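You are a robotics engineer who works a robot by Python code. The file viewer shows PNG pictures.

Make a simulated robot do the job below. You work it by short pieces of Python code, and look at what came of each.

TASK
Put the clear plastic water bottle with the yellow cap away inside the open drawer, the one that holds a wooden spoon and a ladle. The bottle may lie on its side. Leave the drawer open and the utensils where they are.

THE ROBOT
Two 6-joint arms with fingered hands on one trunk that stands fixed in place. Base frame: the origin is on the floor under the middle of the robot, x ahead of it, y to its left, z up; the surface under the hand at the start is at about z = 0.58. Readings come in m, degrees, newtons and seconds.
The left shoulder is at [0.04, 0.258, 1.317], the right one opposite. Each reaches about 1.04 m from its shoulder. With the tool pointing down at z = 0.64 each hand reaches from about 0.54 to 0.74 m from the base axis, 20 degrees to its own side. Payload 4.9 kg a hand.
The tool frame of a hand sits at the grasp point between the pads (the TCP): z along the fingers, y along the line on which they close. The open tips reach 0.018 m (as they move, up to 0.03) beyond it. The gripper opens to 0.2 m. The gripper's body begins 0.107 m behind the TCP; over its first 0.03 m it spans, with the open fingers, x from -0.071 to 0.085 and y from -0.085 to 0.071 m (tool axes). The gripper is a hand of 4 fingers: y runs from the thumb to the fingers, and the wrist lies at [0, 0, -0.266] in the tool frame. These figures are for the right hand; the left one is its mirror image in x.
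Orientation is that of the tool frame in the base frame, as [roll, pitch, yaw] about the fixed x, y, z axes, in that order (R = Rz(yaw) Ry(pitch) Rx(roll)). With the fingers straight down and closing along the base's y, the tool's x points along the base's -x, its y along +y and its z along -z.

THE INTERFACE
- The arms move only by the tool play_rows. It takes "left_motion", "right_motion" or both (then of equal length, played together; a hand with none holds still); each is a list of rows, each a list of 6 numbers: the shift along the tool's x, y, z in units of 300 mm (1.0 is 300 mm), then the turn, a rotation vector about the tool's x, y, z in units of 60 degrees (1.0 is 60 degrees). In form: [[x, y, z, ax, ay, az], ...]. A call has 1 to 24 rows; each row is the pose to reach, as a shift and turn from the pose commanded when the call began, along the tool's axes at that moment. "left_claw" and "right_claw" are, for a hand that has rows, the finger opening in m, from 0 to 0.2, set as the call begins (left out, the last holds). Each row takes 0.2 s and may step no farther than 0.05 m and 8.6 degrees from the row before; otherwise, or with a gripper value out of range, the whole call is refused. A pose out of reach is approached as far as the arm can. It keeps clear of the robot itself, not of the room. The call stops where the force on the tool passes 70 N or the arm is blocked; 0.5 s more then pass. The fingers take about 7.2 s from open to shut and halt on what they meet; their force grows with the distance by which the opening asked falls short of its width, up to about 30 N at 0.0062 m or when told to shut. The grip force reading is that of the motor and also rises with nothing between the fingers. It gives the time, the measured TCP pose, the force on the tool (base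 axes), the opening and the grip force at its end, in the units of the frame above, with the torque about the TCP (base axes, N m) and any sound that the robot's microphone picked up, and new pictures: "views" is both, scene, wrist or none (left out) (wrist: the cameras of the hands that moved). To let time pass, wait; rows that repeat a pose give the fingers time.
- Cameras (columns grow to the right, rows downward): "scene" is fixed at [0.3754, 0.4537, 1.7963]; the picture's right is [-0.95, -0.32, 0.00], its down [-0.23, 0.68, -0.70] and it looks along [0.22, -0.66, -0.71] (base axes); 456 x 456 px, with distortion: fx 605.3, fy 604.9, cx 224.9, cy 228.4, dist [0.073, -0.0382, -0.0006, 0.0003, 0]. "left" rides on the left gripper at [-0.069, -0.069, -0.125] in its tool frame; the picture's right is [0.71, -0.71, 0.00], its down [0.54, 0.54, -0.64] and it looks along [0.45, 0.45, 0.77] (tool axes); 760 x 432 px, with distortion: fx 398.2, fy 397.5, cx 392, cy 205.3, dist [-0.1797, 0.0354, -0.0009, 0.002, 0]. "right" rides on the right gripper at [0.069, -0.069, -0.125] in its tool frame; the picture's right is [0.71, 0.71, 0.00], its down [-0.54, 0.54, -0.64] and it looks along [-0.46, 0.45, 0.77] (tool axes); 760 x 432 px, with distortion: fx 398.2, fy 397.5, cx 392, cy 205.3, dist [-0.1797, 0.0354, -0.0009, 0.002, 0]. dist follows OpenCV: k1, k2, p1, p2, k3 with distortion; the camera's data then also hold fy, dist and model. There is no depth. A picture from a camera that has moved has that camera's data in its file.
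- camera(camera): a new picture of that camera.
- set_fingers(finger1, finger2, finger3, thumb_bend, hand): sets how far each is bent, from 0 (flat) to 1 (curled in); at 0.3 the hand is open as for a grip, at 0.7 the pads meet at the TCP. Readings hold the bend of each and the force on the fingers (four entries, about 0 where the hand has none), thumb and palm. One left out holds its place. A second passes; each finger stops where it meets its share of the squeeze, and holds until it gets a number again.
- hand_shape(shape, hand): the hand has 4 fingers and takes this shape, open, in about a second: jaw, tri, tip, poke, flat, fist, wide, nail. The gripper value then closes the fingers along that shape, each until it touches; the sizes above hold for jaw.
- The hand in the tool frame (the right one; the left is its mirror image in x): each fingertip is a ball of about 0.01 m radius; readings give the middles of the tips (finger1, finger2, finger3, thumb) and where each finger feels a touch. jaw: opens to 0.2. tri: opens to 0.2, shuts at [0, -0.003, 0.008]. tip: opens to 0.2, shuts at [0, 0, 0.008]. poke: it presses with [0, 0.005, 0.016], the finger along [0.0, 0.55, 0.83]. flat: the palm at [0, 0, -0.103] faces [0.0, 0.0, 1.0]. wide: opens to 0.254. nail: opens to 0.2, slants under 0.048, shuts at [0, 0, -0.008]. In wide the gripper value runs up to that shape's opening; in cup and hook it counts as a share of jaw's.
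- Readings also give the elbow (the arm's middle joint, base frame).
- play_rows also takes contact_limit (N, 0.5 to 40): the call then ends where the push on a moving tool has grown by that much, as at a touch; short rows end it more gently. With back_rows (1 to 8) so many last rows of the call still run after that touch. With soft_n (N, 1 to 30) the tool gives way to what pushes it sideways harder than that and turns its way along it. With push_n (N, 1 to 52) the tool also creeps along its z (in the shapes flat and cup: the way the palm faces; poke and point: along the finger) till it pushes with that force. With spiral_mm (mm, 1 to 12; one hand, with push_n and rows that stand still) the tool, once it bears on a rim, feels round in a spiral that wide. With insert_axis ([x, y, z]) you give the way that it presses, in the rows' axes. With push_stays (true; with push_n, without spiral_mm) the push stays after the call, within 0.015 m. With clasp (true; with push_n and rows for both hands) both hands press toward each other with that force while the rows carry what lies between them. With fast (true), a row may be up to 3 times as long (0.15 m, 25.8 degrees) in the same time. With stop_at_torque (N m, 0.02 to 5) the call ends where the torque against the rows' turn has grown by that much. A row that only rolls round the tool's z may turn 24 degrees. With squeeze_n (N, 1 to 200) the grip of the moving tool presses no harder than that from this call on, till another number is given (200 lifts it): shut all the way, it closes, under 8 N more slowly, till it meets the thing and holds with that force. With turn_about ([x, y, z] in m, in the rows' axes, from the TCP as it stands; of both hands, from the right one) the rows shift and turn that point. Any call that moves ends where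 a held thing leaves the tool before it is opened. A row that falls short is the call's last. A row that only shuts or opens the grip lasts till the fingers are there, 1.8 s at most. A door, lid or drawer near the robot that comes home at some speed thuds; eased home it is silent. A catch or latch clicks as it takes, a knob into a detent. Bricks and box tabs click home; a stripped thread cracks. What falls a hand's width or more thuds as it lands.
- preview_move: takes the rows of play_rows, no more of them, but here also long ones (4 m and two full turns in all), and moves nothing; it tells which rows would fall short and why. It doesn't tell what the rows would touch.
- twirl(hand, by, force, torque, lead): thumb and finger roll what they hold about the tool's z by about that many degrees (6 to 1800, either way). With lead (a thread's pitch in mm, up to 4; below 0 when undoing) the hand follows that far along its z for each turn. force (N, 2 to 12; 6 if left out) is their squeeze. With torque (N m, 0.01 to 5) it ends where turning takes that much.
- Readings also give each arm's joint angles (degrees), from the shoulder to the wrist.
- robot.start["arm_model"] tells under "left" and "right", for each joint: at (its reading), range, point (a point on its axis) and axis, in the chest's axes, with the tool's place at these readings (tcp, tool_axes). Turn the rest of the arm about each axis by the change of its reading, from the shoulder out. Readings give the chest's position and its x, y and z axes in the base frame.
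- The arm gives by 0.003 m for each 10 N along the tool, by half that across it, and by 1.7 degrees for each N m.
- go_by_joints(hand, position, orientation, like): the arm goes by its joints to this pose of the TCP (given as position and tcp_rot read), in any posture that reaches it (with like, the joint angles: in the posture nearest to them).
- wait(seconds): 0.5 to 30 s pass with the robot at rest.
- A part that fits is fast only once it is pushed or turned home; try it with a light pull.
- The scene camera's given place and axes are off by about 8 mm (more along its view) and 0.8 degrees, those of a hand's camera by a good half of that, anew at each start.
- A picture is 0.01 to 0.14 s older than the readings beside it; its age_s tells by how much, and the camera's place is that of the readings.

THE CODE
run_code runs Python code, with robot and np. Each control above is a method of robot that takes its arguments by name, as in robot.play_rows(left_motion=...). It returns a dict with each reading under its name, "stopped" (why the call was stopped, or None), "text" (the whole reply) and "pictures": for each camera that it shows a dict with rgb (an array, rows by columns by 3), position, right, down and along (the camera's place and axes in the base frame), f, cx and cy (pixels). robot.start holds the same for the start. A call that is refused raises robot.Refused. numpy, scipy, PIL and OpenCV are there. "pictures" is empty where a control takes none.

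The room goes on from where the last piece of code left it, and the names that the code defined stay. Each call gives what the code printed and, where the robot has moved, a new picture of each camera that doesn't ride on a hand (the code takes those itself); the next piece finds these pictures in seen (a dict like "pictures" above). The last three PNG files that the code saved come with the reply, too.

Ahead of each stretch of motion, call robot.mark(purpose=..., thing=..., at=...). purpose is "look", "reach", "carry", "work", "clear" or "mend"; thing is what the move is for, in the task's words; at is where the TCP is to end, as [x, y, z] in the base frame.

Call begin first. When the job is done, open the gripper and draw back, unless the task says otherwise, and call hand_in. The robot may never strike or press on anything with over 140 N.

Request:
begin()

```text
The code runs in /workdir/runs/start0.
time: 0.0
left_position: [0.443, 0.4065, 1.1405]
left_tcp_rot: [180.0, 0.1, -179.9]
left_contact_force: [0.4, -0.2, -0.1]
left_ft_torque: [0.0, 0.01, 0.01]
left_grip_width: 0.2
left_finger_force: 0.0
left_shape: jaw
left_bend: [0.3, 0.3, 0.3, 0.3]
left_finger forces: [0.0, 0.1, 0.0, 0.1, 0.0, 0.1]
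left_fingertips: [[-0.1099, 0.0004, 0.0084], [0.0007, 0.1095, 0.008], [0.1097, 0.0003, 0.0081], [0.0001, -0.1098, 0.0081]]
left_joint angles: [-6.4, 132.0, 0.0, 120.7, -76.4, 75.8, -86.4]
left_elbow: [0.101, 0.5342, 1.5614]
right_position: [0.4919, -0.559, 1.1393]
right_tcp_rot: [179.9, 0.0, 150.4]
right_contact_force: [-0.3, 0.6, -0.2]
right_ft_torque: [-0.01, -0.02, 0.03]
right_grip_width: 0.1998
right_finger_force: 0.2
right_shape: jaw
right_bend: [0.3, 0.3, 0.3, 0.3]
right_finger forces: [0.0, 0.0, 0.0, 0.0, 0.1, 0.0]
right_fingertips: [[0.1084, 0.0006, 0.0075], [-0.0003, 0.109, 0.0083], [-0.1088, 0.0002, 0.0085], [-0.0003, -0.1103, 0.0078]]
right_joint angles: [-9.6, 118.4, 0.0, 99.1, 143.6, -90.8, -25.1]
right_elbow: [0.1, -0.5851, 1.4835]
chest position: [-0.0008, 0.0011, 1.3166]
chest axes: [[1.0, 0.0, 0.0], [0.0, 1.0, 0.0], [0.0, 0.0, 1.0]]
at 0 s; pictures: scene
```

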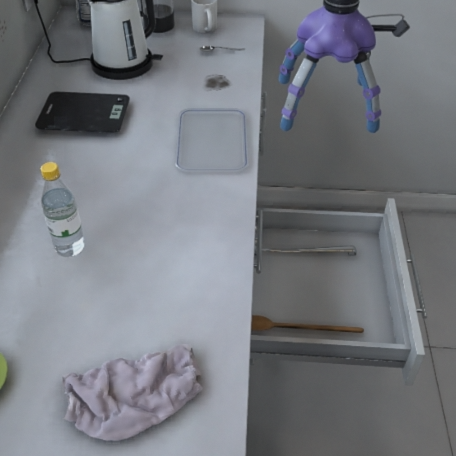

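```python
from PIL import Image
import cv2
print(robot.start.keys())
print(robot.start['arm_model'])
P={}
for c in ['scene','left','right']:
    r=robot.camera(camera=c)
    p=r['pictures'][c]; P[c]=p
    print(c,{k:v for k,v in p.items() if k!='rgb'})
    im=Image.fromarray(p['rgb'])
    s=3 if c=='scene' else 2
    im.resize((im.width*s,im.height*s),Image.LANCZOS).save(f'{c}0.png')
```

```text
dict_keys(['stopped', 'text', 'time', 'left_position', 'left_tcp_rot', 'left_contact_force', 'left_ft_torque', 'left_grip_width', 'left_finger_force', 'left_shape', 'left_bend', 'left_finger forces', 'left_fingertips', 'left_joint angles', 'left_elbow', 'right_position', 'right_tcp_rot', 'right_contact_force', 'right_ft_torque', 'right_grip_width', 'right_finger_force', 'right_shape', 'right_bend', 'right_finger forces', 'right_fingertips', 'right_joint angles', 'right_elbow', 'chest position', 'chest axes', 'pictures', 'arm_model'])
{'left': {'at': [-6.38, 131.99, 0.0, 120.66, -76.36, 75.76, -86.37], 'range': [[-66.0, 170.0], [-23.0, 147.0], [0.0, 0.0], [2.0, 144.0], [-164.0, 164.0], [-164.0, 164.0], [-172.0, 172.0]], 'point': [[0.04, 0.1816, 0.0], [0.04, 0.2581, 0.0], [0.0483, 0.3413, 0.0744], [0.1003, 0.5355, 0.2445], [0.223, 0.5081, 0.206], [0.444, 0.4056, 0.0884], [0.444, 0.4056, 0.0334]], 'axis': [[0.0, -1.0, 0.0], [0.9938, 0.0, -0.111], [0.0, 0.0, 0.0], [-0.0825, 0.669, -0.7387], [-0.817, 0.3791, 0.4346], [0.0548, 0.8642, 0.5001], [0.0, 0.0001, 1.0]], 'slides': [False, False, False, False, False, False, False], 'tcp': [0.444, 0.4056, -0.1773], 'tool_axes': [[-1.0, 0.0, 0.0], [0.0, 1.0, -0.0001], [0.0, -0.0001, -1.0]]}, 'right': {'at': [-9.64, 118.37, 0.0, 99.07, 143.59, -90.82, -25.15], 'range': [[-66.0, 170.0], [-23.0, 147.0], [0.0, 0.0], [2.0, 144.0], [-164.0, 164.0], [-164.0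, 164.0], [-172.0, 172.0]], 'point': [[0.04, -0.1817, 0.0], [0.04, -0.2581, 0.0], [0.0489, -0.3566, 0.0524], [0.102, -0.5865, 0.1693], [0.232, -0.5973, 0.1532], [0.492, -0.5597, 0.0884], [0.492, -0.5597, 0.0334]], 'axis': [[0.0, -1.0, 0.0], [-0.9859, 0.0, 0.1675], [0.0, 0.0, 0.0], [0.1474, 0.4752, 0.8674], [0.961, 0.1387, -0.2393], [0.4982, -0.7084, -0.5], [0.0002, -0.0001, -1.0]], 'slides': [False, False, False, False, False, False, False], 'tcp': [0.4921, -0.5598, -0.1773], 'tool_axes': [[-0.8683, 0.496, -0.0003], [0.496, 0.8683, 0.0001], [0.0002, -0.0001, -1.0]]}}
scene {'position': array([0.3754, 0.4537, 1.7963]), 'right': array([-0.9479, -0.3187,  0.    ]), 'down': array([-0.2272,  0.6759, -0.7011]), 'along': array([ 0.2234, -0.6646, -0.713 ]), 'f': 605.3, 'cx': 224.9, 'cy': 228.4, 'fy': 604.9, 'dist': array([ 0.073 , -0.0382, -0.0006,  0.0003,  0.    ]), 'model': 'radial', 'age_s': 0.07}
left {'position': array([0.513 , 0.3348, 1.2655]), 'right': array([-0.7078, -0.7064, -0.0014]), 'down': array([-0.5414,  0.5413,  0.6434]), 'along': array([-0.4537,  0.4561, -0.7656]), 'f': 398.2, 'cx': 392.0, 'cy': 205.3, 'fy': 397.5, 'dist': array([-0.1797,  0.0354, -0.0009,  0.002 ,  0.    ]), 'model': 'radial', 'age_s': 0.028}
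right {'position': array([ 0.3977, -0.5852,  1.2665]), 'right': array([-0.2633,  0.9647,  0.0011]), 'down': array([0.7379, 0.2007, 0.6443]), 'along': array([ 0.6214,  0.1706, -0.7648]), 'f': 398.2, 'cx': 392.0, 'cy': 205.3, 'fy': 397.5, 'dist': array([-0.1797,  0.0354, -0.0009,  0.002 ,  0.    ]), 'model': 'radial', 'age_s': 0.028}
at 0 s; pictures: scene0.png, left0.png, right0.png
```

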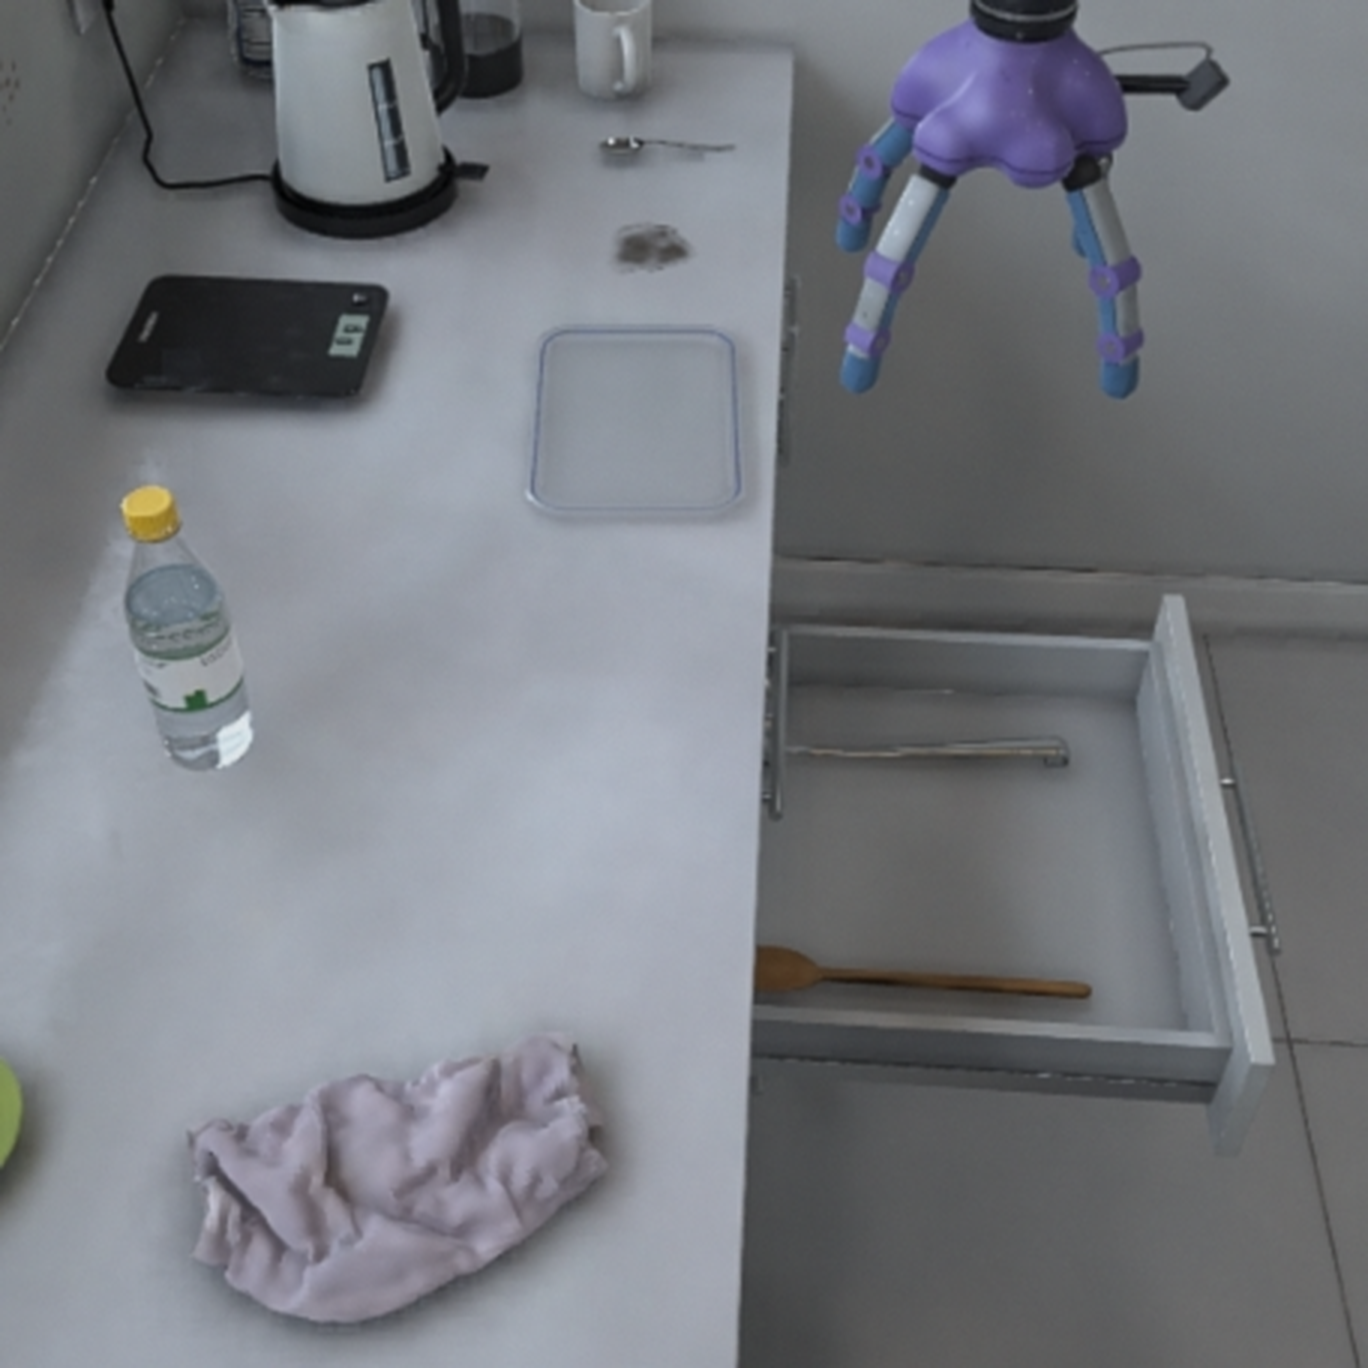

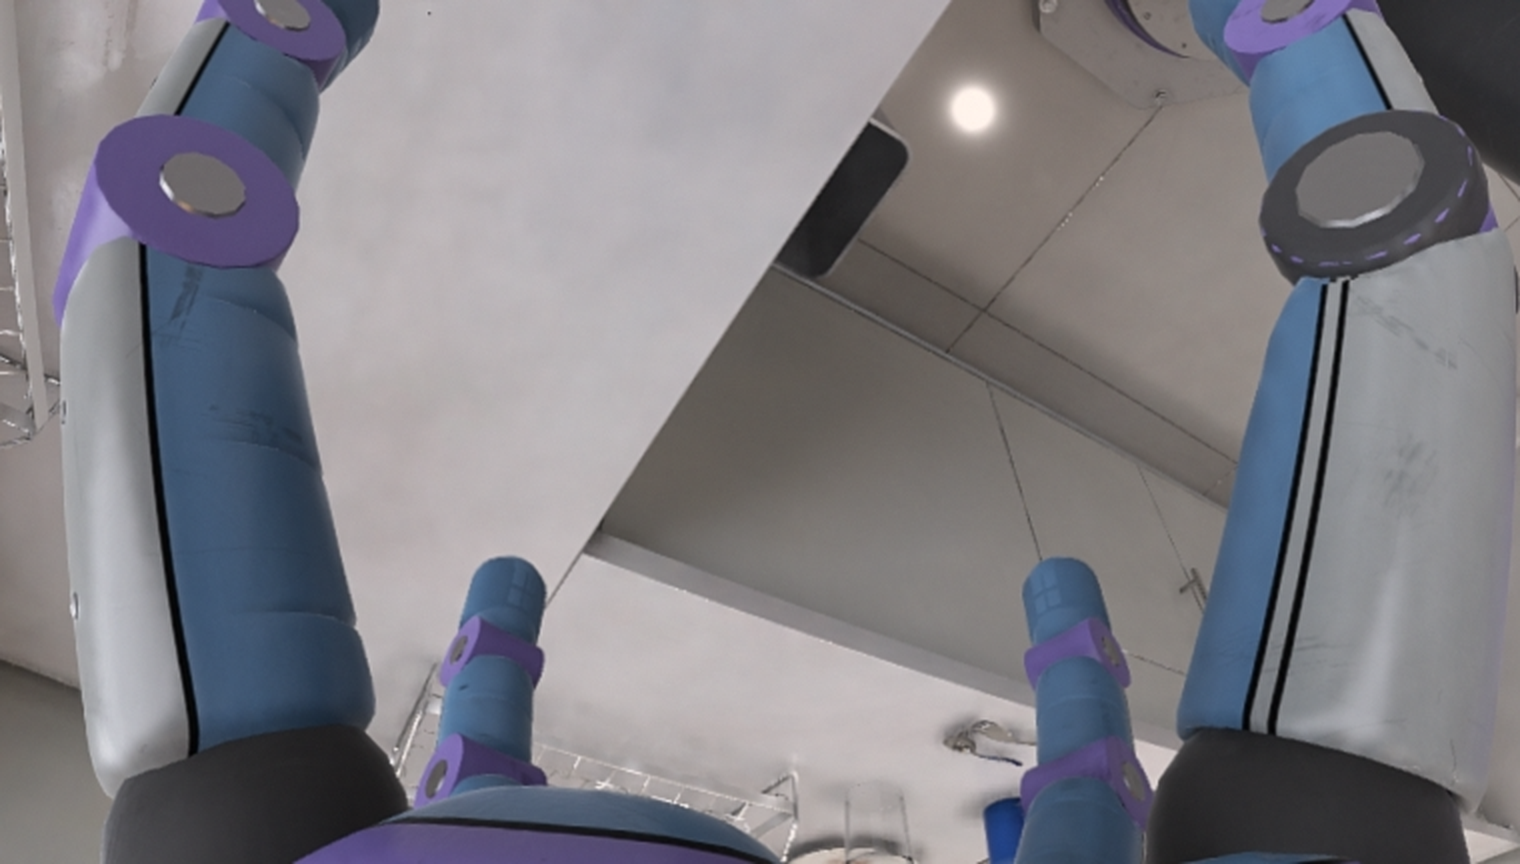

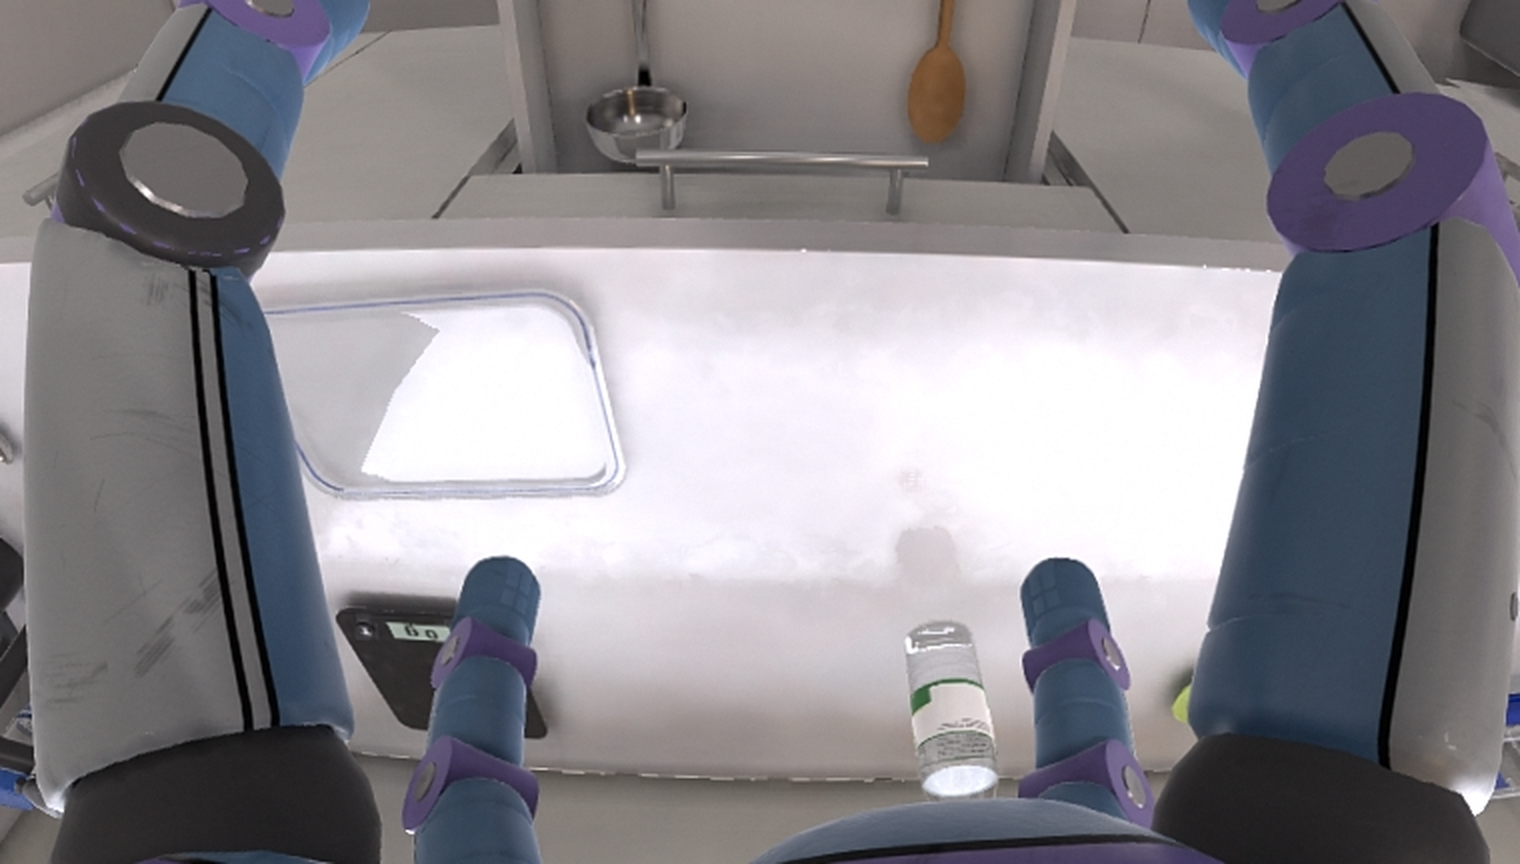

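```python
from scipy.spatial.transform import Rotation as Rot
np.set_printoptions(precision=4,suppress=True)
def KD(p): return np.array([[p['f'],0,p['cx']],[0,p['fy'],p['cy']],[0,0,1.]]),np.array(p['dist'],float)
def RC(p): return np.array([p['right'],p['down'],p['along']],float).T
def ray(p,u,v):
    K,D=KD(p)
    x=cv2.undistortPointsIter(np.array([[[u,v]]],float),K,D,None,None,(cv2.TERM_CRITERIA_COUNT|cv2.TERM_CRITERIA_EPS,100,1e-9))[0,0]
    d=RC(p)@np.array([x[0],x[1],1]);return np.array(p['position']),d/np.linalg.norm(d)
def proj(p,X):
    K,D=KD(p);X=np.atleast_2d(X)
    c=(X-np.array(p['position']))@RC(p)
    return cv2.projectPoints(c.astype(float),np.zeros(3),np.zeros(3),K,D)[0][:,0]
def onz(p,u,v,z):
    o,d=ray(p,u,v);return o+d*(z-o[2])/d[2]
def tri(*rs):
    A=np.zeros((3,3));b=np.zeros(3)
    for o,d in rs:
        M=np.eye(3)-np.outer(d,d);A+=M;b+=M@o
    X=np.linalg.solve(A,b)
    return X,[round(float(np.linalg.norm(np.cross(X-o,d))),4) for o,d in rs]
def crop(p,x0,y0,x1,y1,s,name):
    im=Image.fromarray(p['rgb']).crop((x0,y0,x1,y1));im.resize((im.width*s,im.height*s),Image.BICUBIC).save(name)
S=lambda u,v:ray(P['scene'],(u+.5)/3-.5,(v+.5)/3-.5)
Rr=lambda u,v:ray(P['right'],(u+.5)/2-.5,(v+.5)/2-.5)
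print('bottle base',tri(S(207,738),Rr(938,640)))
print('handle end a',tri(S(781,630),Rr(637,157)))
print('handle end b',tri(S(777,815),Rr(928,162)))
print('spoon neck',tri(S(822,973),Rr(943,45)))
print('lid corner',tri(S(735,505),Rr(575,303)))
print('lid corner2',tri(S(537,505),Rr(612,484)))
print('scale btn',tri(S(360,298),Rr(366,629)))
print('water centre',tri(S(175,598),Rr(960,778)))
crop(P['scene'],20,150,110,270,10,'a.png')
crop(P['scene'],240,180,440,400,6,'b.png')
crop(P['right'],420,290,530,410,9,'c.png')
```

```text
bottle base (array([ 0.9735, -0.2779,  0.8452]), [0.0005, 0.0005])
handle end a (array([ 0.6405, -0.6298,  0.729 ]), [0.0058, 0.0058])
handle end b (array([ 0.5867, -0.4294,  0.7329]), [0.0039, 0.0039])
spoon neck (array([ 0.5366, -0.4094,  0.5774]), [0.0036, 0.0036])
lid corner (array([ 0.6917, -0.643 ,  0.8446]), [0.0022, 0.0022])
lid corner2 (array([ 0.8489, -0.5985,  0.8404]), [0.0003, 0.0003])
scale btn (array([ 1.1075, -0.8117,  0.8513]), [0.0019, 0.0019])
water centre (array([ 0.9694, -0.2784,  0.9834]), [0.002, 0.002])
at 0 s; pictures: a.png, b.png, c.png
```

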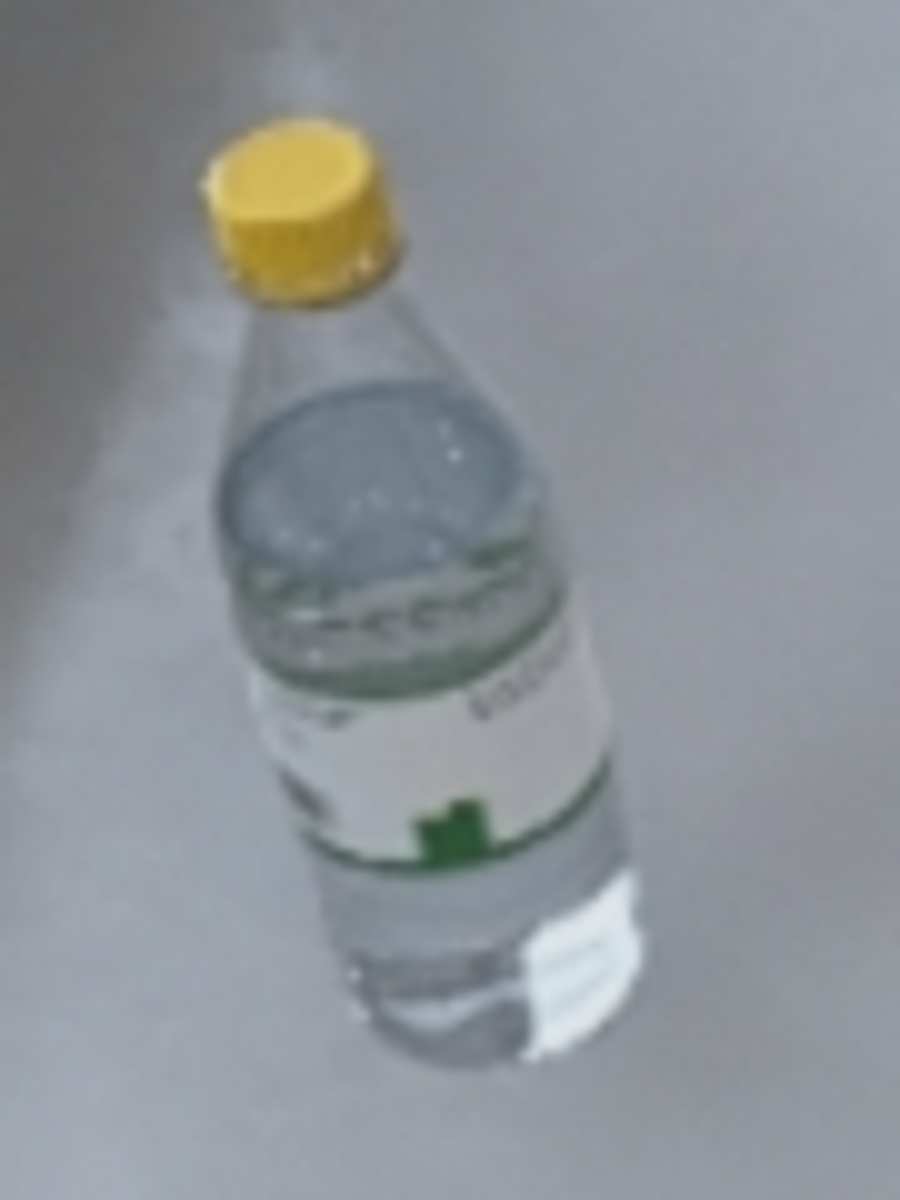

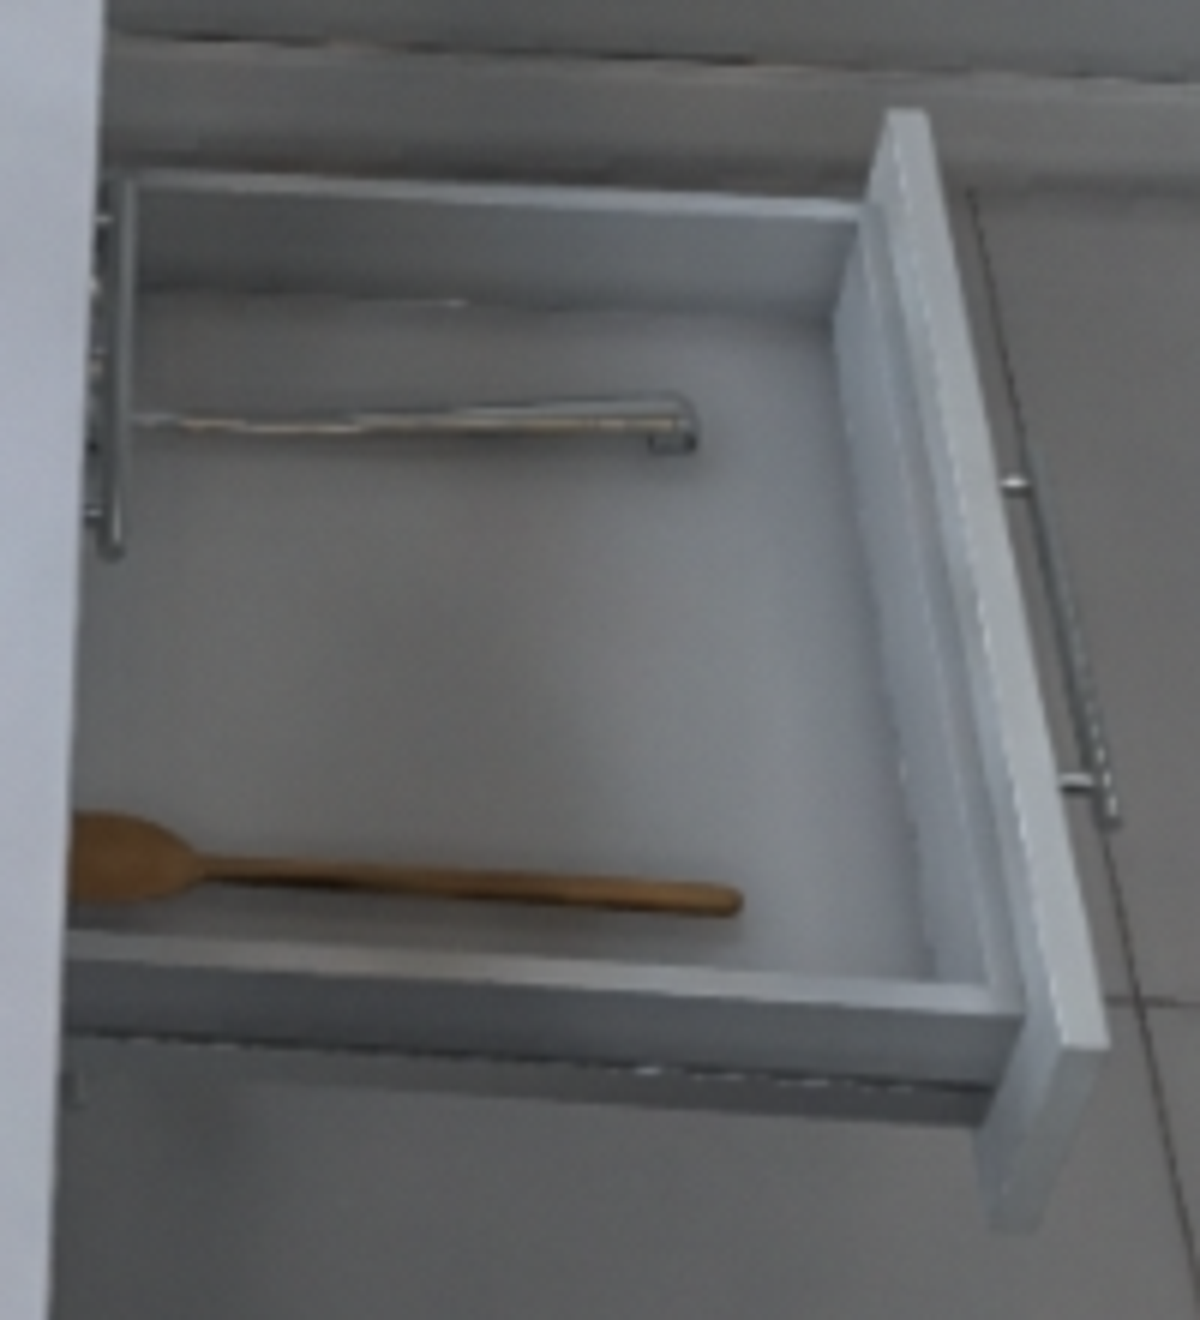

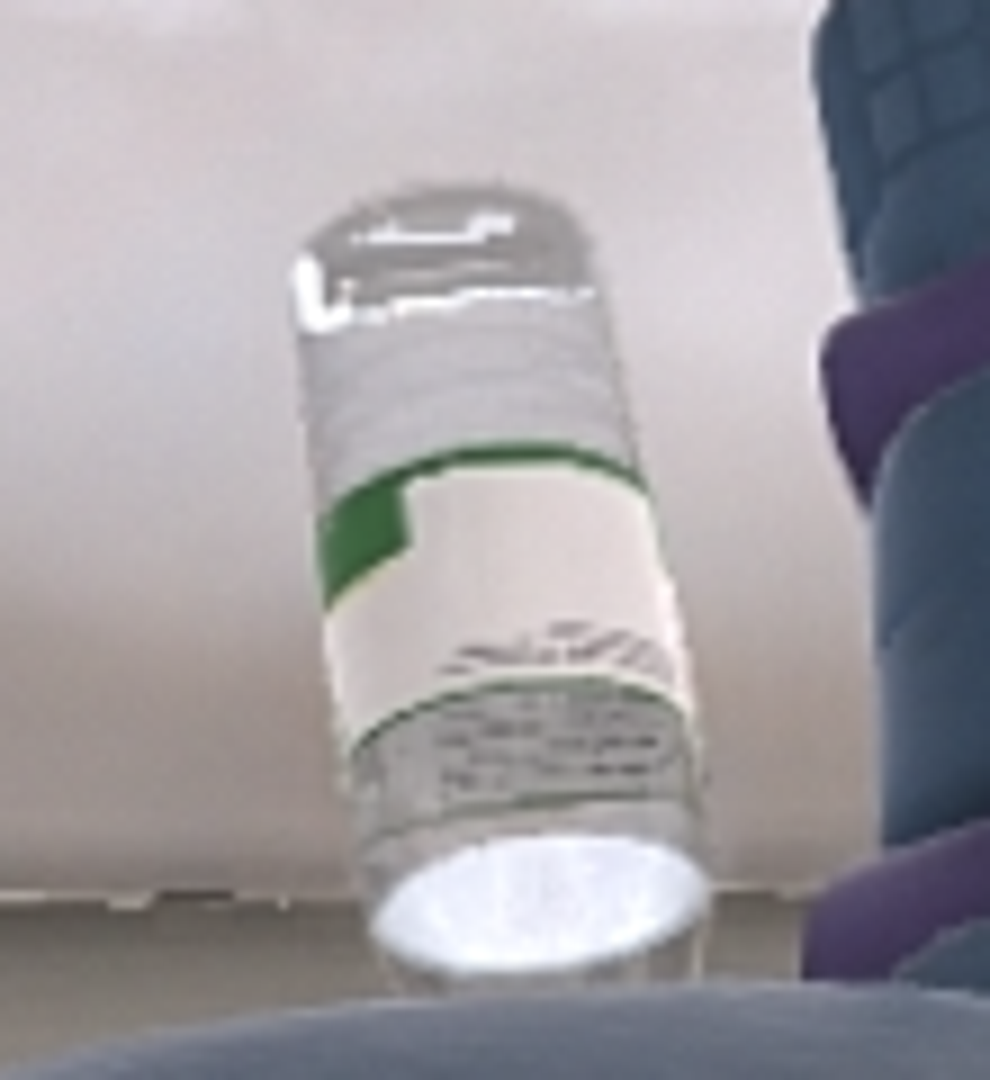

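```python
ps=P['scene'];pr=P['right']
def b2(u,v): return (240+(u+.5)/6-.5,180+(v+.5)/6-.5)
def a2(u,v): return (20+(u+.5)/10-.5,150+(v+.5)/10-.5)
def s3(u,v): return ((u+.5)/3-.5,(v+.5)/3-.5)
def r2(u,v): return ((u+.5)/2-.5,(v+.5)/2-.5)
e1=onz(ps,*s3(793,52),.84);e2=onz(ps,*s3(738,1360),.84);print(e1,e2,np.degrees(np.arctan2(*(e1-e2)[[0,1]]*[1,-1])))
e3=onz(pr,*r2(300,251),.84);e4=onz(pr,*r2(1250,268),.84);print(e3,e4,np.degrees(np.arctan2(*(e3-e4)[[0,1]]*[1,-1])))
th=np.radians(15);U=np.array([np.cos(th),np.sin(th),0]);V=np.array([-np.sin(th),np.cos(th),0]);Z=np.array([0,0,1.])
C=np.array([U,V,Z])
print('edge',C@e1,C@e2,C@e3,C@e4)
print('wall',C@onz(ps,*s3(50,258),.84),C@onz(pr,*r2(700,777),.84))
for n,uv,z in [('floor far-front corner',(835,325),.578),('floor far back',(140,290),.578),('floor near front',(935,980),.578),('spoon end',(740,900),.585),('spoon neck',(200,868),.585),('ladle hook',(675,445),.58),('ladle at handle',(135,420),.6),('ladle mid',(400,420),.6)]:
    print(n,C@onz(ps,*b2(*uv),z))
for z in [.64,.66,.68,.70]:
    print(z,[C@onz(ps,*b2(*uv),z) for uv in [(860,222),(985,985),(890,110),(1062,1048)]])
for X in [[ 0.6405, -0.6298,  0.729 ],[ 0.5867, -0.4294,  0.7329],[ 0.9735, -0.2779,  0.8452],[.04,-.258,1.317],[0,0,0]]: print(C@X)
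print('ladle bowl',C@onz(pr,*r2(636,112),.62),'ladle handle',C@onz(pr,*r2(638,2),.61),'spoon',C@onz(pr,*r2(936,95),.585))
# bottle height
B=np.array([.9715,-.278])
for n,uv in [('cap top',(292,168)),('water',(375,485)),('l',(250,690)),('r',(580,610))]:
    o,d=ray(ps,*a2(*uv));t=((B-o[:2])@d[:2])/(d[:2]@d[:2]);print(n,o+t*d)
for n,uv in [('l',(330,660)),('r',(675,600))]:
    o,d=ray(pr,420+(uv[0]+.5)/9-.5,290+(uv[1]+.5)/9-.5);t=((B-o[:2])@d[:2])/(d[:2]@d[:2]);print(n,o+t*d)
```

```text
[ 0.8664 -1.4155  0.84  ] [0.4813 0.0336 0.84  ] 14.882216541838547
[ 0.6963 -0.8267  0.84  ] [ 0.5487 -0.2319  0.84  ] 13.938593231599919
edge [ 0.4705 -1.5915  0.84  ] [ 0.4736 -0.0921  0.84  ] [ 0.4586 -0.9788  0.84  ] [ 0.47  -0.366  0.84 ]
wall [ 1.1661 -1.1285  0.84  ] [ 1.1823 -0.7676  0.84  ]
floor far-front corner [ 0.1258 -0.8604  0.578 ]
floor far back [ 0.4478 -0.8632  0.578 ]
floor near front [ 0.1288 -0.5004  0.578 ]
spoon end [ 0.2027 -0.5284  0.585 ]
spoon neck [ 0.4179 -0.5296  0.585 ]
ladle hook [ 0.2062 -0.7782  0.58  ]
ladle at handle [ 0.4491 -0.7598  0.6   ]
ladle mid [ 0.3313 -0.7672  0.6   ]
0.64 [array([ 0.1252, -0.8655,  0.64  ]), array([ 0.1285, -0.4567,  0.64  ]), array([ 0.1025, -0.9419,  0.64  ]), array([ 0.1046, -0.4311,  0.64  ])]
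0.66 [array([ 0.1314, -0.8446,  0.66  ]), array([ 0.1346, -0.4429,  0.66  ]), array([ 0.1091, -0.9197,  0.66  ]), array([ 0.1111, -0.4177,  0.66  ])]
0.68 [array([ 0.1375, -0.8238,  0.68  ]), array([ 0.1406, -0.4291,  0.68  ]), array([ 0.1156, -0.8975,  0.68  ]), array([ 0.1175, -0.4043,  0.68  ])]
0.7 [array([ 0.1436, -0.8029,  0.7   ]), array([ 0.1467, -0.4153,  0.7   ]), array([ 0.1221, -0.8753,  0.7   ]), array([ 0.124, -0.391,  0.7  ])]
[ 0.4557 -0.7741  0.729 ]
[ 0.4556 -0.5666  0.7329]
[ 0.8684 -0.5204  0.8452]
[-0.0281 -0.2596  1.317 ]
[0. 0. 0.]
ladle bowl [ 0.4542 -0.7894  0.62  ] ladle handle [ 0.3672 -0.7818  0.61  ] spoon [ 0.4503 -0.5363  0.585 ]
cap top [ 0.9703 -0.279   1.0633]
water [ 0.9707 -0.2786  0.9828]
l [ 0.9961 -0.2565  0.9387]
r [ 0.9449 -0.2982  0.9389]
l [ 0.986  -0.3088  0.9324]
r [ 0.9544 -0.2496  0.9296]
at 0 s; pictures: none, as the robot has not moved
```

```python
from scipy.optimize import least_squares
AM=robot.start['arm_model']['right'];CH=np.array(robot.start['chest position'])
q0=np.array(AM['at']);RG=np.array(AM['range']);PT=np.array(AM['point']);AX=np.array(AM['axis'])
TA=np.array(AM['tool_axes'])
print(TA, Rot.from_euler('xyz',robot.start['right_tcp_rot'],degrees=True).as_matrix())
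TA=Rot.from_matrix(TA.T).as_matrix()
def fk(q,full=False):
    R=np.eye(3);t=np.zeros(3);pts=[]
    for i in range(7):
        pts.append(R@PT[i]+t+CH)
        if i==2: continue
        Ri=Rot.from_rotvec(AX[i]/np.linalg.norm(AX[i])*np.radians(q[i]-q0[i])).as_matrix()
        t=t+R@(PT[i]-Ri@PT[i]);R=R@Ri
    p=R@np.array(AM['tcp'])+t+CH
    return (p,R@TA,np.array(pts)) if full else (p,R@TA)
IDX=[0,1,3,4,5,6]
def ik(p,R,qs):
    def f(x):
        q=np.zeros(7);q[IDX]=x;pp,RR=fk(q)
        return np.r_[pp-p,0.2*Rot.from_matrix(RR@R.T).as_rotvec()]*100
    s=least_squares(f,np.clip(np.array(qs,float)[IDX],RG[IDX,0]+.01,RG[IDX,1]-.01),bounds=(RG[IDX,0],RG[IDX,1]),max_nfev=80)
    q=np.zeros(7);q[IDX]=s.x;return q,np.linalg.norm(s.fun)/100
rng=np.random.default_rng(0)
def allik(p,R,n=14):
    out=[]
    for k in range(n):
        q,e=ik(p,R,rng.uniform(RG[:,0],RG[:,1]))
        if e<5e-4 and not any(np.abs(q-o).max()<3 for o in out): out.append(q)
    return out
# cap direction in tool xy for roll variants
CAP={'camtop':np.array([1,-1,0])/2**.5,'A':np.array([1,1,0])/2**.5,'B':np.array([-1,-1,0])/2**.5}
def Rtool(yaw,pitch,var):
    y,a=np.radians([yaw,pitch]);h=np.array([np.cos(y),np.sin(y),0])
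    z=h*np.cos(a)-Z*np.sin(a);up=h*np.sin(a)+Z*np.cos(a)
    c=CAP[var];zt=np.array([0,0,1.])
    return np.array([up,np.cross(z,up),z]).T@np.array([c,np.cross(zt,c),zt])
for var in CAP:
    for yaw,al in [(0,10),(10,10),(-10,10)]:
        R=Rtool(yaw,al,var);p=np.array([.971,-.278,.927])+.004*R[:,2]
        print(var,yaw,al,'cam',R@[.069,-.069,0],[q.round(0) for q in allik(p,R,8)])
    R=Rtool(15,100,var);p=C.T@[.26,-.655,.611]
    print(' place',[q.round(0) for q in allik(p,R,8)])
# finger geometry
Rs=Rot.from_euler('xyz',robot.start['right_tcp_rot'],degrees=True).as_matrix();p0=np.array(robot.start['right_position'])
for n,uv,ax,off in [('tip',(1058,592),1,0),('dip',(1073,655),1,0),('pip',(1085,790),1,0),('tip',(502,592),0,0),('dip',(485,655),0,0),('pip',(470,790),0,0)]:
    o,d=Rr(*uv);o=Rs.T@(o-p0);d=Rs.T@d
    print(n,[o+d*(0-o[a])/d[a] for a in (0,1)])
```

```text
[[-0.8683  0.496  -0.0003]
 [ 0.496   0.8683  0.0001]
 [ 0.0002 -0.0001 -1.    ]] [[-0.8695  0.4939  0.0009]
 [ 0.4939  0.8695  0.0015]
 [-0.      0.0017 -1.    ]]
camtop 0 10 cam [0.0169 0.     0.0961] [array([ 46.,   2.,   0.,  34., 121.,  -2.,  16.]), array([  46.,    2.,    0.,   34.,  -61.,    2., -164.])]
camtop 10 10 cam [0.0167 0.0029 0.0961] [array([ 48.,   5.,   0.,  29., 108., -17.,  36.]), array([  48.,    5.,    0.,   29.,  -81.,   17., -152.])]
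camtop -10 10 cam [ 0.0167 -0.0029  0.0961] [array([  47.,   -2.,    0.,   31.,  -96.,  -13., -121.]), array([47., -2.,  0., 31., 77., 13., 52.])]
 place [array([   5.,   32.,    0.,   66.,   59., -101.,  139.])]
A 0 10 cam [ 0.      0.0976 -0.    ] [array([ 46.,   2.,   0.,  34., 121.,  -2., -74.]), array([ 46.,   2.,   0.,  34., -61.,   2., 106.])]
A 10 10 cam [-0.0169  0.0961 -0.    ] [array([ 48.,   5.,   0.,  29., 108., -17., -54.])]
A -10 10 cam [ 0.0169  0.0961 -0.    ] [array([ 47.,  -2.,   0.,  31., -96., -13., 149.]), array([ 47.,  -2.,   0.,  31.,  77.,  13., -38.])]
 place [array([   5.,   32.,    0.,   66.,   59., -101.,   49.])]
B 0 10 cam [-0.     -0.0976  0.    ] [array([ 46.,   2.,   0.,  34., 122.,  -2., 105.]), array([ 46.,   2.,   0.,  34., -60.,   2., -75.])]
B 10 10 cam [ 0.0169 -0.0961  0.    ] [array([ 48.,   5.,   0.,  29., 108., -17., 126.]), array([ 48.,   5.,   0.,  29., -81.,  17., -62.])]
B -10 10 cam [-0.0169 -0.0961  0.    ] [array([ 47.,  -2.,   0.,  31., -97., -13., -31.]), array([ 47.,  -2.,   0.,  31.,  77.,  13., 143.])]
 place [array([   5.,   32.,    0.,   66.,   59., -101., -131.])]
tip [array([ 0.    ,  0.1027, -0.0004]), array([ 0.0412,  0.    , -0.0763])]
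dip [array([ 0.    ,  0.1005, -0.0212]), array([ 0.0409,  0.    , -0.0841])]
pip [array([ 0.    ,  0.0873, -0.0603]), array([ 0.0385,  0.    , -0.0977])]
tip [array([ 0.    , -0.0429, -0.0771]), array([-0.1128,  0.    ,  0.0049])]
dip [array([ 0.    , -0.0427, -0.085 ]), array([-0.1116,  0.    , -0.0164])]
pip [array([ 0.    , -0.0406, -0.0985]), array([-0.0982,  0.    , -0.0576])]
at 0 s; pictures: none, as the robot has not moved
```

```python
qs=np.array(robot.start['right_joint angles'])
def handpts(r=.11):
    pts=[]
    for d in ([1,0],[0,1],[-1,0],[0,-1]):
        d=np.array(d)
        for rr,z,rad in [(r,.008,.011),(r-.003 if r>.1 else r+.004,-.019,.017),(.093 if r>.1 else .06+.33*r,-.059,.018),(.058,-.125,.028)]:
            pts.append([*(d*rr),z,rad])
    pts+= [[.075,-.075,-.13,.025],[0,0,-.15,.06],[0,0,-.21,.045],[0,0,-.266,.055]]
    return np.array(pts)
def clear(p,R,r=.11):
    h=handpts(r);W=p+h[:,:3]@R.T;rad=h[:,3];c=W@C.T
    dc=np.hypot(np.maximum(.45-c[:,0],0),np.maximum(c[:,2]-.84,0))-rad
    db=np.hypot(np.maximum(np.linalg.norm(W[:,:2]-B,axis=1)-.033,0),np.maximum(W[:,2]-1.063,0))-rad
    return dc.min().round(3),db.min().round(3)
YAW,AL=8,9
Rg=Rtool(YAW,AL,'A');pg=np.r_[B,.927]+.004*Rg[:,2]
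qg,e=ik(pg,Rg,[48,5,0,29,108,-17,-54]);print(qg,e)
h=np.array([np.cos(np.radians(YAW)),np.sin(np.radians(YAW)),0])
Rp=Rtool(YAW,20,'A');pp=np.r_[B,1.0]-.16*h
qp,e=ik(pp,Rp,[20,5,0,90,30,-40,20]);print(pp,qp,e, allik(pp,Rp,8))
for t in np.linspace(0,1,11):
    p,R,pts=fk(qs+(qp-qs)*t,True);L=(pp-p0)/np.linalg.norm(pp-p0)
    print(round(t,1),p,R[:,2],'dev',np.linalg.norm(np.cross(p-p0,L)).round(3),clear(p,R),'elbow',pts[3])
from scipy.spatial.transform import Slerp
q=qp
for t in np.linspace(0,1,9):
    R=Rtool(YAW,20+(AL-20)*t,'A');p=pp+(pg-pp)*t;q,e=ik(p,R,q);print(q.round(0),round(e,4),clear(p,R,.085))
```

```text
[ 47.7698   4.4319   0.      28.9137 115.1653 -14.4409 -62.1743] 6.177603511062345e-14
[ 0.8131 -0.3003  1.    ] [ 17.8993  11.7141   0.      93.0867  35.0116 -48.3562  47.3016] 7.711501634334821e-16 [array([ 17.8993,  11.7141,   0.    ,  93.0867,  35.0116, -48.3562,
        47.3016])]
0.0 [ 0.4914 -0.5585  1.1397] [ 0.0009 -0.0002 -1.    ] dev 0.001 (np.float64(0.284), np.float64(0.425)) elbow [ 0.1011 -0.5853  1.4861]
0.1 [ 0.515  -0.578   1.1068] [ 0.1323  0.0351 -0.9906] dev 0.041 (np.float64(0.259), np.float64(0.401)) elbow [ 0.0853 -0.6125  1.4255]
0.2 [ 0.5417 -0.5878  1.0728] [ 0.2605  0.0662 -0.9632] dev 0.078 (np.float64(0.229), np.float64(0.379)) elbow [ 0.0752 -0.6274  1.36  ]
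0.3 [ 0.5717 -0.587   1.0398] [ 0.3825  0.0922 -0.9193] dev 0.108 (np.float64(0.183), np.float64(0.357)) elbow [ 0.0714 -0.6295  1.2923]
0.4 [ 0.6047 -0.5754  1.0097] [ 0.4959  0.1125 -0.8611] dev 0.129 (np.float64(0.139), np.float64(0.334)) elbow [ 0.0742 -0.6187  1.2254]
0.5 [ 0.6401 -0.5529  0.9847] [ 0.5987  0.1269 -0.7909] dev 0.14 (np.float64(0.08), np.float64(0.307)) elbow [ 0.0833 -0.5954  1.162 ]
0.6 [ 0.677  -0.5199  0.9668] [ 0.6897  0.1357 -0.7113] dev 0.139 (np.float64(0.034), np.float64(0.276)) elbow [ 0.0978 -0.5604  1.1048]
0.7 [ 0.7142 -0.477   0.9579] [ 0.7683  0.1394 -0.6247] dev 0.125 (np.float64(0.02), np.float64(0.222)) elbow [ 0.1167 -0.5149  1.0562]
0.8 [ 0.7505 -0.4251  0.9596] [ 0.8344  0.1392 -0.5333] dev 0.098 (np.float64(0.021), np.float64(0.165)) elbow [ 0.1384 -0.4605  1.0181]
0.9 [ 0.784  -0.3657  0.9733] [ 0.8883  0.1359 -0.4387] dev 0.056 (np.float64(0.039), np.float64(0.122)) elbow [ 0.161  -0.3991  0.992 ]
1.0 [ 0.8131 -0.3003  1.    ] [ 0.9305  0.1308 -0.342 ] dev 0.0 (np.float64(0.073), np.float64(0.104)) elbow [ 0.1827 -0.3327  0.9789]
[ 18.  12.   0.  93.  35. -48.  47.] 0.0 (np.float64(0.09), np.float64(0.101))
[ 20.  10.   0.  88.  35. -44.  43.] 0.0 (np.float64(0.08), np.float64(0.084))
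[ 22.   9.   0.  83.  35. -39.  39.] 0.0 (np.float64(0.07), np.float64(0.067))
[ 25.   8.   0.  77.  36. -34.  34.] 0.0 (np.float64(0.06), np.float64(0.052))
[ 28.   7.   0.  70.  38. -29.  27.] 0.0 (np.float64(0.05), np.float64(0.038))
[ 31.   6.   0.  63.  43. -24.  19.] 0.0 (np.float64(0.04), np.float64(0.026))
[ 35.   6.   0.  55.  53. -19.   5.] 0.0 (np.float64(0.03), np.float64(0.018))
[ 40.   5.   0.  44.  74. -14. -19.] 0.0 (np.float64(0.02), np.float64(0.016))
[ 48.   4.   0.  29. 115. -14. -62.] 0.0 (np.float64(0.01), np.float64(0.013))
at 0 s; pictures: none, as the robot has not moved
```

```python
YAW,AL=10,9
h=np.array([np.cos(np.radians(YAW)),np.sin(np.radians(YAW)),0])
for back,z,pit in [(.19,1.05,22),(.2,1.07,25),(.22,1.06,25)]:
    Rp=Rtool(YAW,pit,'A');pp=np.r_[B,z]-back*h
    qp,e=ik(pp,Rp,[20,5,0,90,30,-40,20]);print(pp,qp,e)
    L=(pp-p0)/np.linalg.norm(pp-p0);rows=[]
    for t in np.linspace(0,1,21):
        p,R,pts=fk(qs+(qp-qs)*t,True)
        rows.append([p[2],-np.linalg.norm(np.cross(p-p0,L)),*clear(p,R)])
    print('  min z, -dev, counter, bottle',np.min(rows,0),'elbow',pts[3])
```

```text
[ 0.7844 -0.311   1.05  ] [ 17.5126  17.3241   0.     101.6216  42.0985 -59.5105  54.0663] 1.3469915180614683e-15
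  min z, -dev, counter, bottle [ 0.9886 -0.1247  0.055   0.139 ] elbow [ 0.1776 -0.3681  0.9867]
[ 0.7745 -0.3127  1.07  ] [ 19.2028  18.5673   0.     104.3265  44.5126 -67.9307  59.0197] 8.09721032694346e-14
  min z, -dev, counter, bottle [ 0.9997 -0.1215  0.07    0.151 ] elbow [ 0.1865 -0.3758  0.9933]
[ 0.7548 -0.3162  1.06  ] [ 15.5667  20.7141   0.     107.3637  44.8935 -66.5572  60.246 ] 9.626956317316573e-14
  min z, -dev, counter, bottle [ 0.9924 -0.1195  0.063   0.164 ] elbow [ 0.1644 -0.389   0.9891]
at 0 s; pictures: none, as the robot has not moved
```

```python
Rp=Rtool(YAW,22,'A');pp=np.r_[B,1.055]-.19*h
qp,e=ik(pp,Rp,[20,5,0,90,30,-40,20])
robot.mark(purpose='reach',thing='clear plastic water bottle with the yellow cap',at=[.965,-.279,.928])
r=robot.go_by_joints(hand='right',position=pp.tolist(),orientation=Rot.from_matrix(Rp).as_euler('xyz',degrees=True).tolist(),like=qp.tolist())
def show(r):
    print('stopped',r['stopped'],'t',r['time'])
    for k,v in r.items():
        if k.startswith('right'): print(k,v)
def pose(r): return np.array(r['right_position']),Rot.from_euler('xyz',r['right_tcp_rot'],degrees=True).as_matrix()
print(r['text'])
def snap(name,c='right',s=2):
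    p=robot.camera(camera=c)['pictures'][c];im=Image.fromarray(p['rgb']);im.resize((im.width*s,im.height*s),Image.LANCZOS).save(name);return p
w1=snap('w1.png');print({k:v for k,v in w1.items() if k!='rgb'})
```

```text
Traceback (most recent call last):
  File "code7", line 5, in <module>
    r=robot.go_by_joints(hand='right',position=pp.tolist(),orientation=Rot.from_matrix(Rp).as_euler('xyz',degrees=True).tolist(),like=qp.tolist())
Refused: it found no way there; nothing moved
at 0 s; pictures: scene
```

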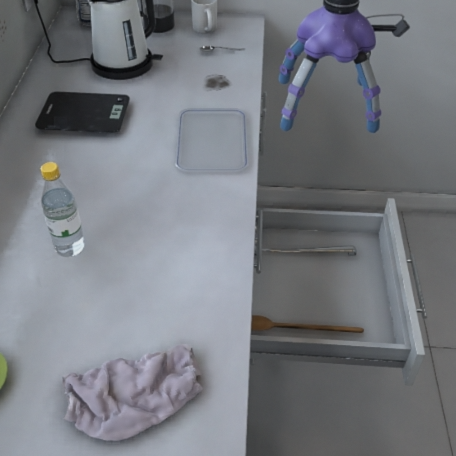

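```python
def mkrows(poses,pc,Rc):
    return [[*(Rc.T@(p-pc)/.3).tolist(),*(np.degrees(Rot.from_matrix(Rc.T@R).as_rotvec())/60).tolist()] for p,R in poses]
sl=Slerp([0,1],Rot.from_matrix([Rs,Rp]))
poses=[(p0+(pp-p0)*t,sl(t).as_matrix()) for t in np.linspace(0,1,17)[1:]]
print(robot.preview_move(right_motion=mkrows(poses,p0,Rs))['text'])
poses=[fk(qs+(qp-qs)*t) for t in np.linspace(0,1,21)[1:]]
print(robot.preview_move(right_motion=mkrows(poses,p0,Rs))['text'])
for back,z,pit in [(.19,1.02,15),(.22,1.0,15),(.25,1.0,15),(.25,1.0,25),(.2,1.02,30),(.25,1.02,35),(.2,1.02,9),(.25,1.02,9)]:
    Rp=Rtool(YAW,pit,'A');pp=np.r_[B,z]-back*h
    qp,e=ik(pp,Rp,[20,5,0,90,30,-40,20]);print(back,z,pit,pp,qp.round(0))
    L=(pp-p0)/np.linalg.norm(pp-p0);rows=[]
    for t in np.linspace(0,1,21):
        p,R,pts=fk(qs+(qp-qs)*t,True)
        rows.append([p[2]-z,-np.linalg.norm(np.cross(p-p0,L)),*clear(p,R)])
    print('  sink, -dev, counter, bottle',np.min(rows,0),'elbow',pts[3])
```

```text
right hand would fall short: row 9, 10, 11, 12, 13, 14, 15, 16 (row 9: joint 4 at its end (1 is at the shoulder); short by 0.009 m and 2.0 degrees; another posture of the arm reaches the last pose)
right fingertips at the last pose, as now bent (base frame): [[0.808, -0.23, 1.123], [0.834, -0.382, 1.123], [0.777, -0.392, 0.98], [0.75, -0.24, 0.98]]
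every row is in reach
right fingertips at the last pose, as now bent (base frame): [[0.808, -0.23, 1.123], [0.834, -0.382, 1.123], [0.777, -0.392, 0.98], [0.75, -0.24, 0.98]]
0.19 1.02 15 [ 0.7844 -0.311   1.02  ] [ 13.  17.   0.  99.  40. -43.  45.]
  sink, -dev, counter, bottle [-0.0493 -0.1263  0.031   0.139 ] elbow [ 0.1492 -0.3639  0.9748]
0.22 1.0 15 [ 0.7548 -0.3162  1.    ] [  7.  19.   0. 102.  40. -40.  45.]
  sink, -dev, counter, bottle [-0.0441 -0.1226  0.017   0.164 ] elbow [ 0.1156 -0.3778  0.9703]
0.25 1.0 15 [ 0.7253 -0.3214  1.    ] [  2.  22.   0. 107.  39. -39.  49.]
  sink, -dev, counter, bottle [-0.0481 -0.1208  0.014   0.192 ] elbow [ 0.0864 -0.3987  0.973 ]
0.25 1.0 25 [ 0.7253 -0.3214  1.    ] [  7.  22.   0. 108.  43. -57.  57.]
  sink, -dev, counter, bottle [-0.0446 -0.1188  0.024   0.18  ] elbow [ 0.1139 -0.3993  0.9782]
0.2 1.02 30 [ 0.7745 -0.3127  1.02  ] [ 19.  17.   0. 101.  44. -69.  57.]
  sink, -dev, counter, bottle [-0.0464 -0.1245  0.044   0.13  ] elbow [ 0.1844 -0.3647  0.9885]
0.25 1.02 35 [ 0.7253 -0.3214  1.02  ] [ 15.  22.   0. 109.  49. -79.  65.]
  sink, -dev, counter, bottle [-0.047 -0.116  0.051  0.17 ] elbow [ 0.1582 -0.3944  0.989 ]
0.2 1.02 9 [ 0.7745 -0.3127  1.02  ] [  9.  17.   0.  99.  41. -32.  38.]
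  sink, -dev, counter, bottle [-0.05   -0.1242  0.027   0.155 ] elbow [ 0.1277 -0.3675  0.9697]
0.25 1.02 9 [ 0.7253 -0.3214  1.02  ] [  1.  23.   0. 107.  38. -31.  46.]
  sink, -dev, counter, bottle [-0.0585 -0.1228  0.021   0.201 ] elbow [ 0.0791 -0.4007  0.9729]
at 0 s; pictures: scene
```

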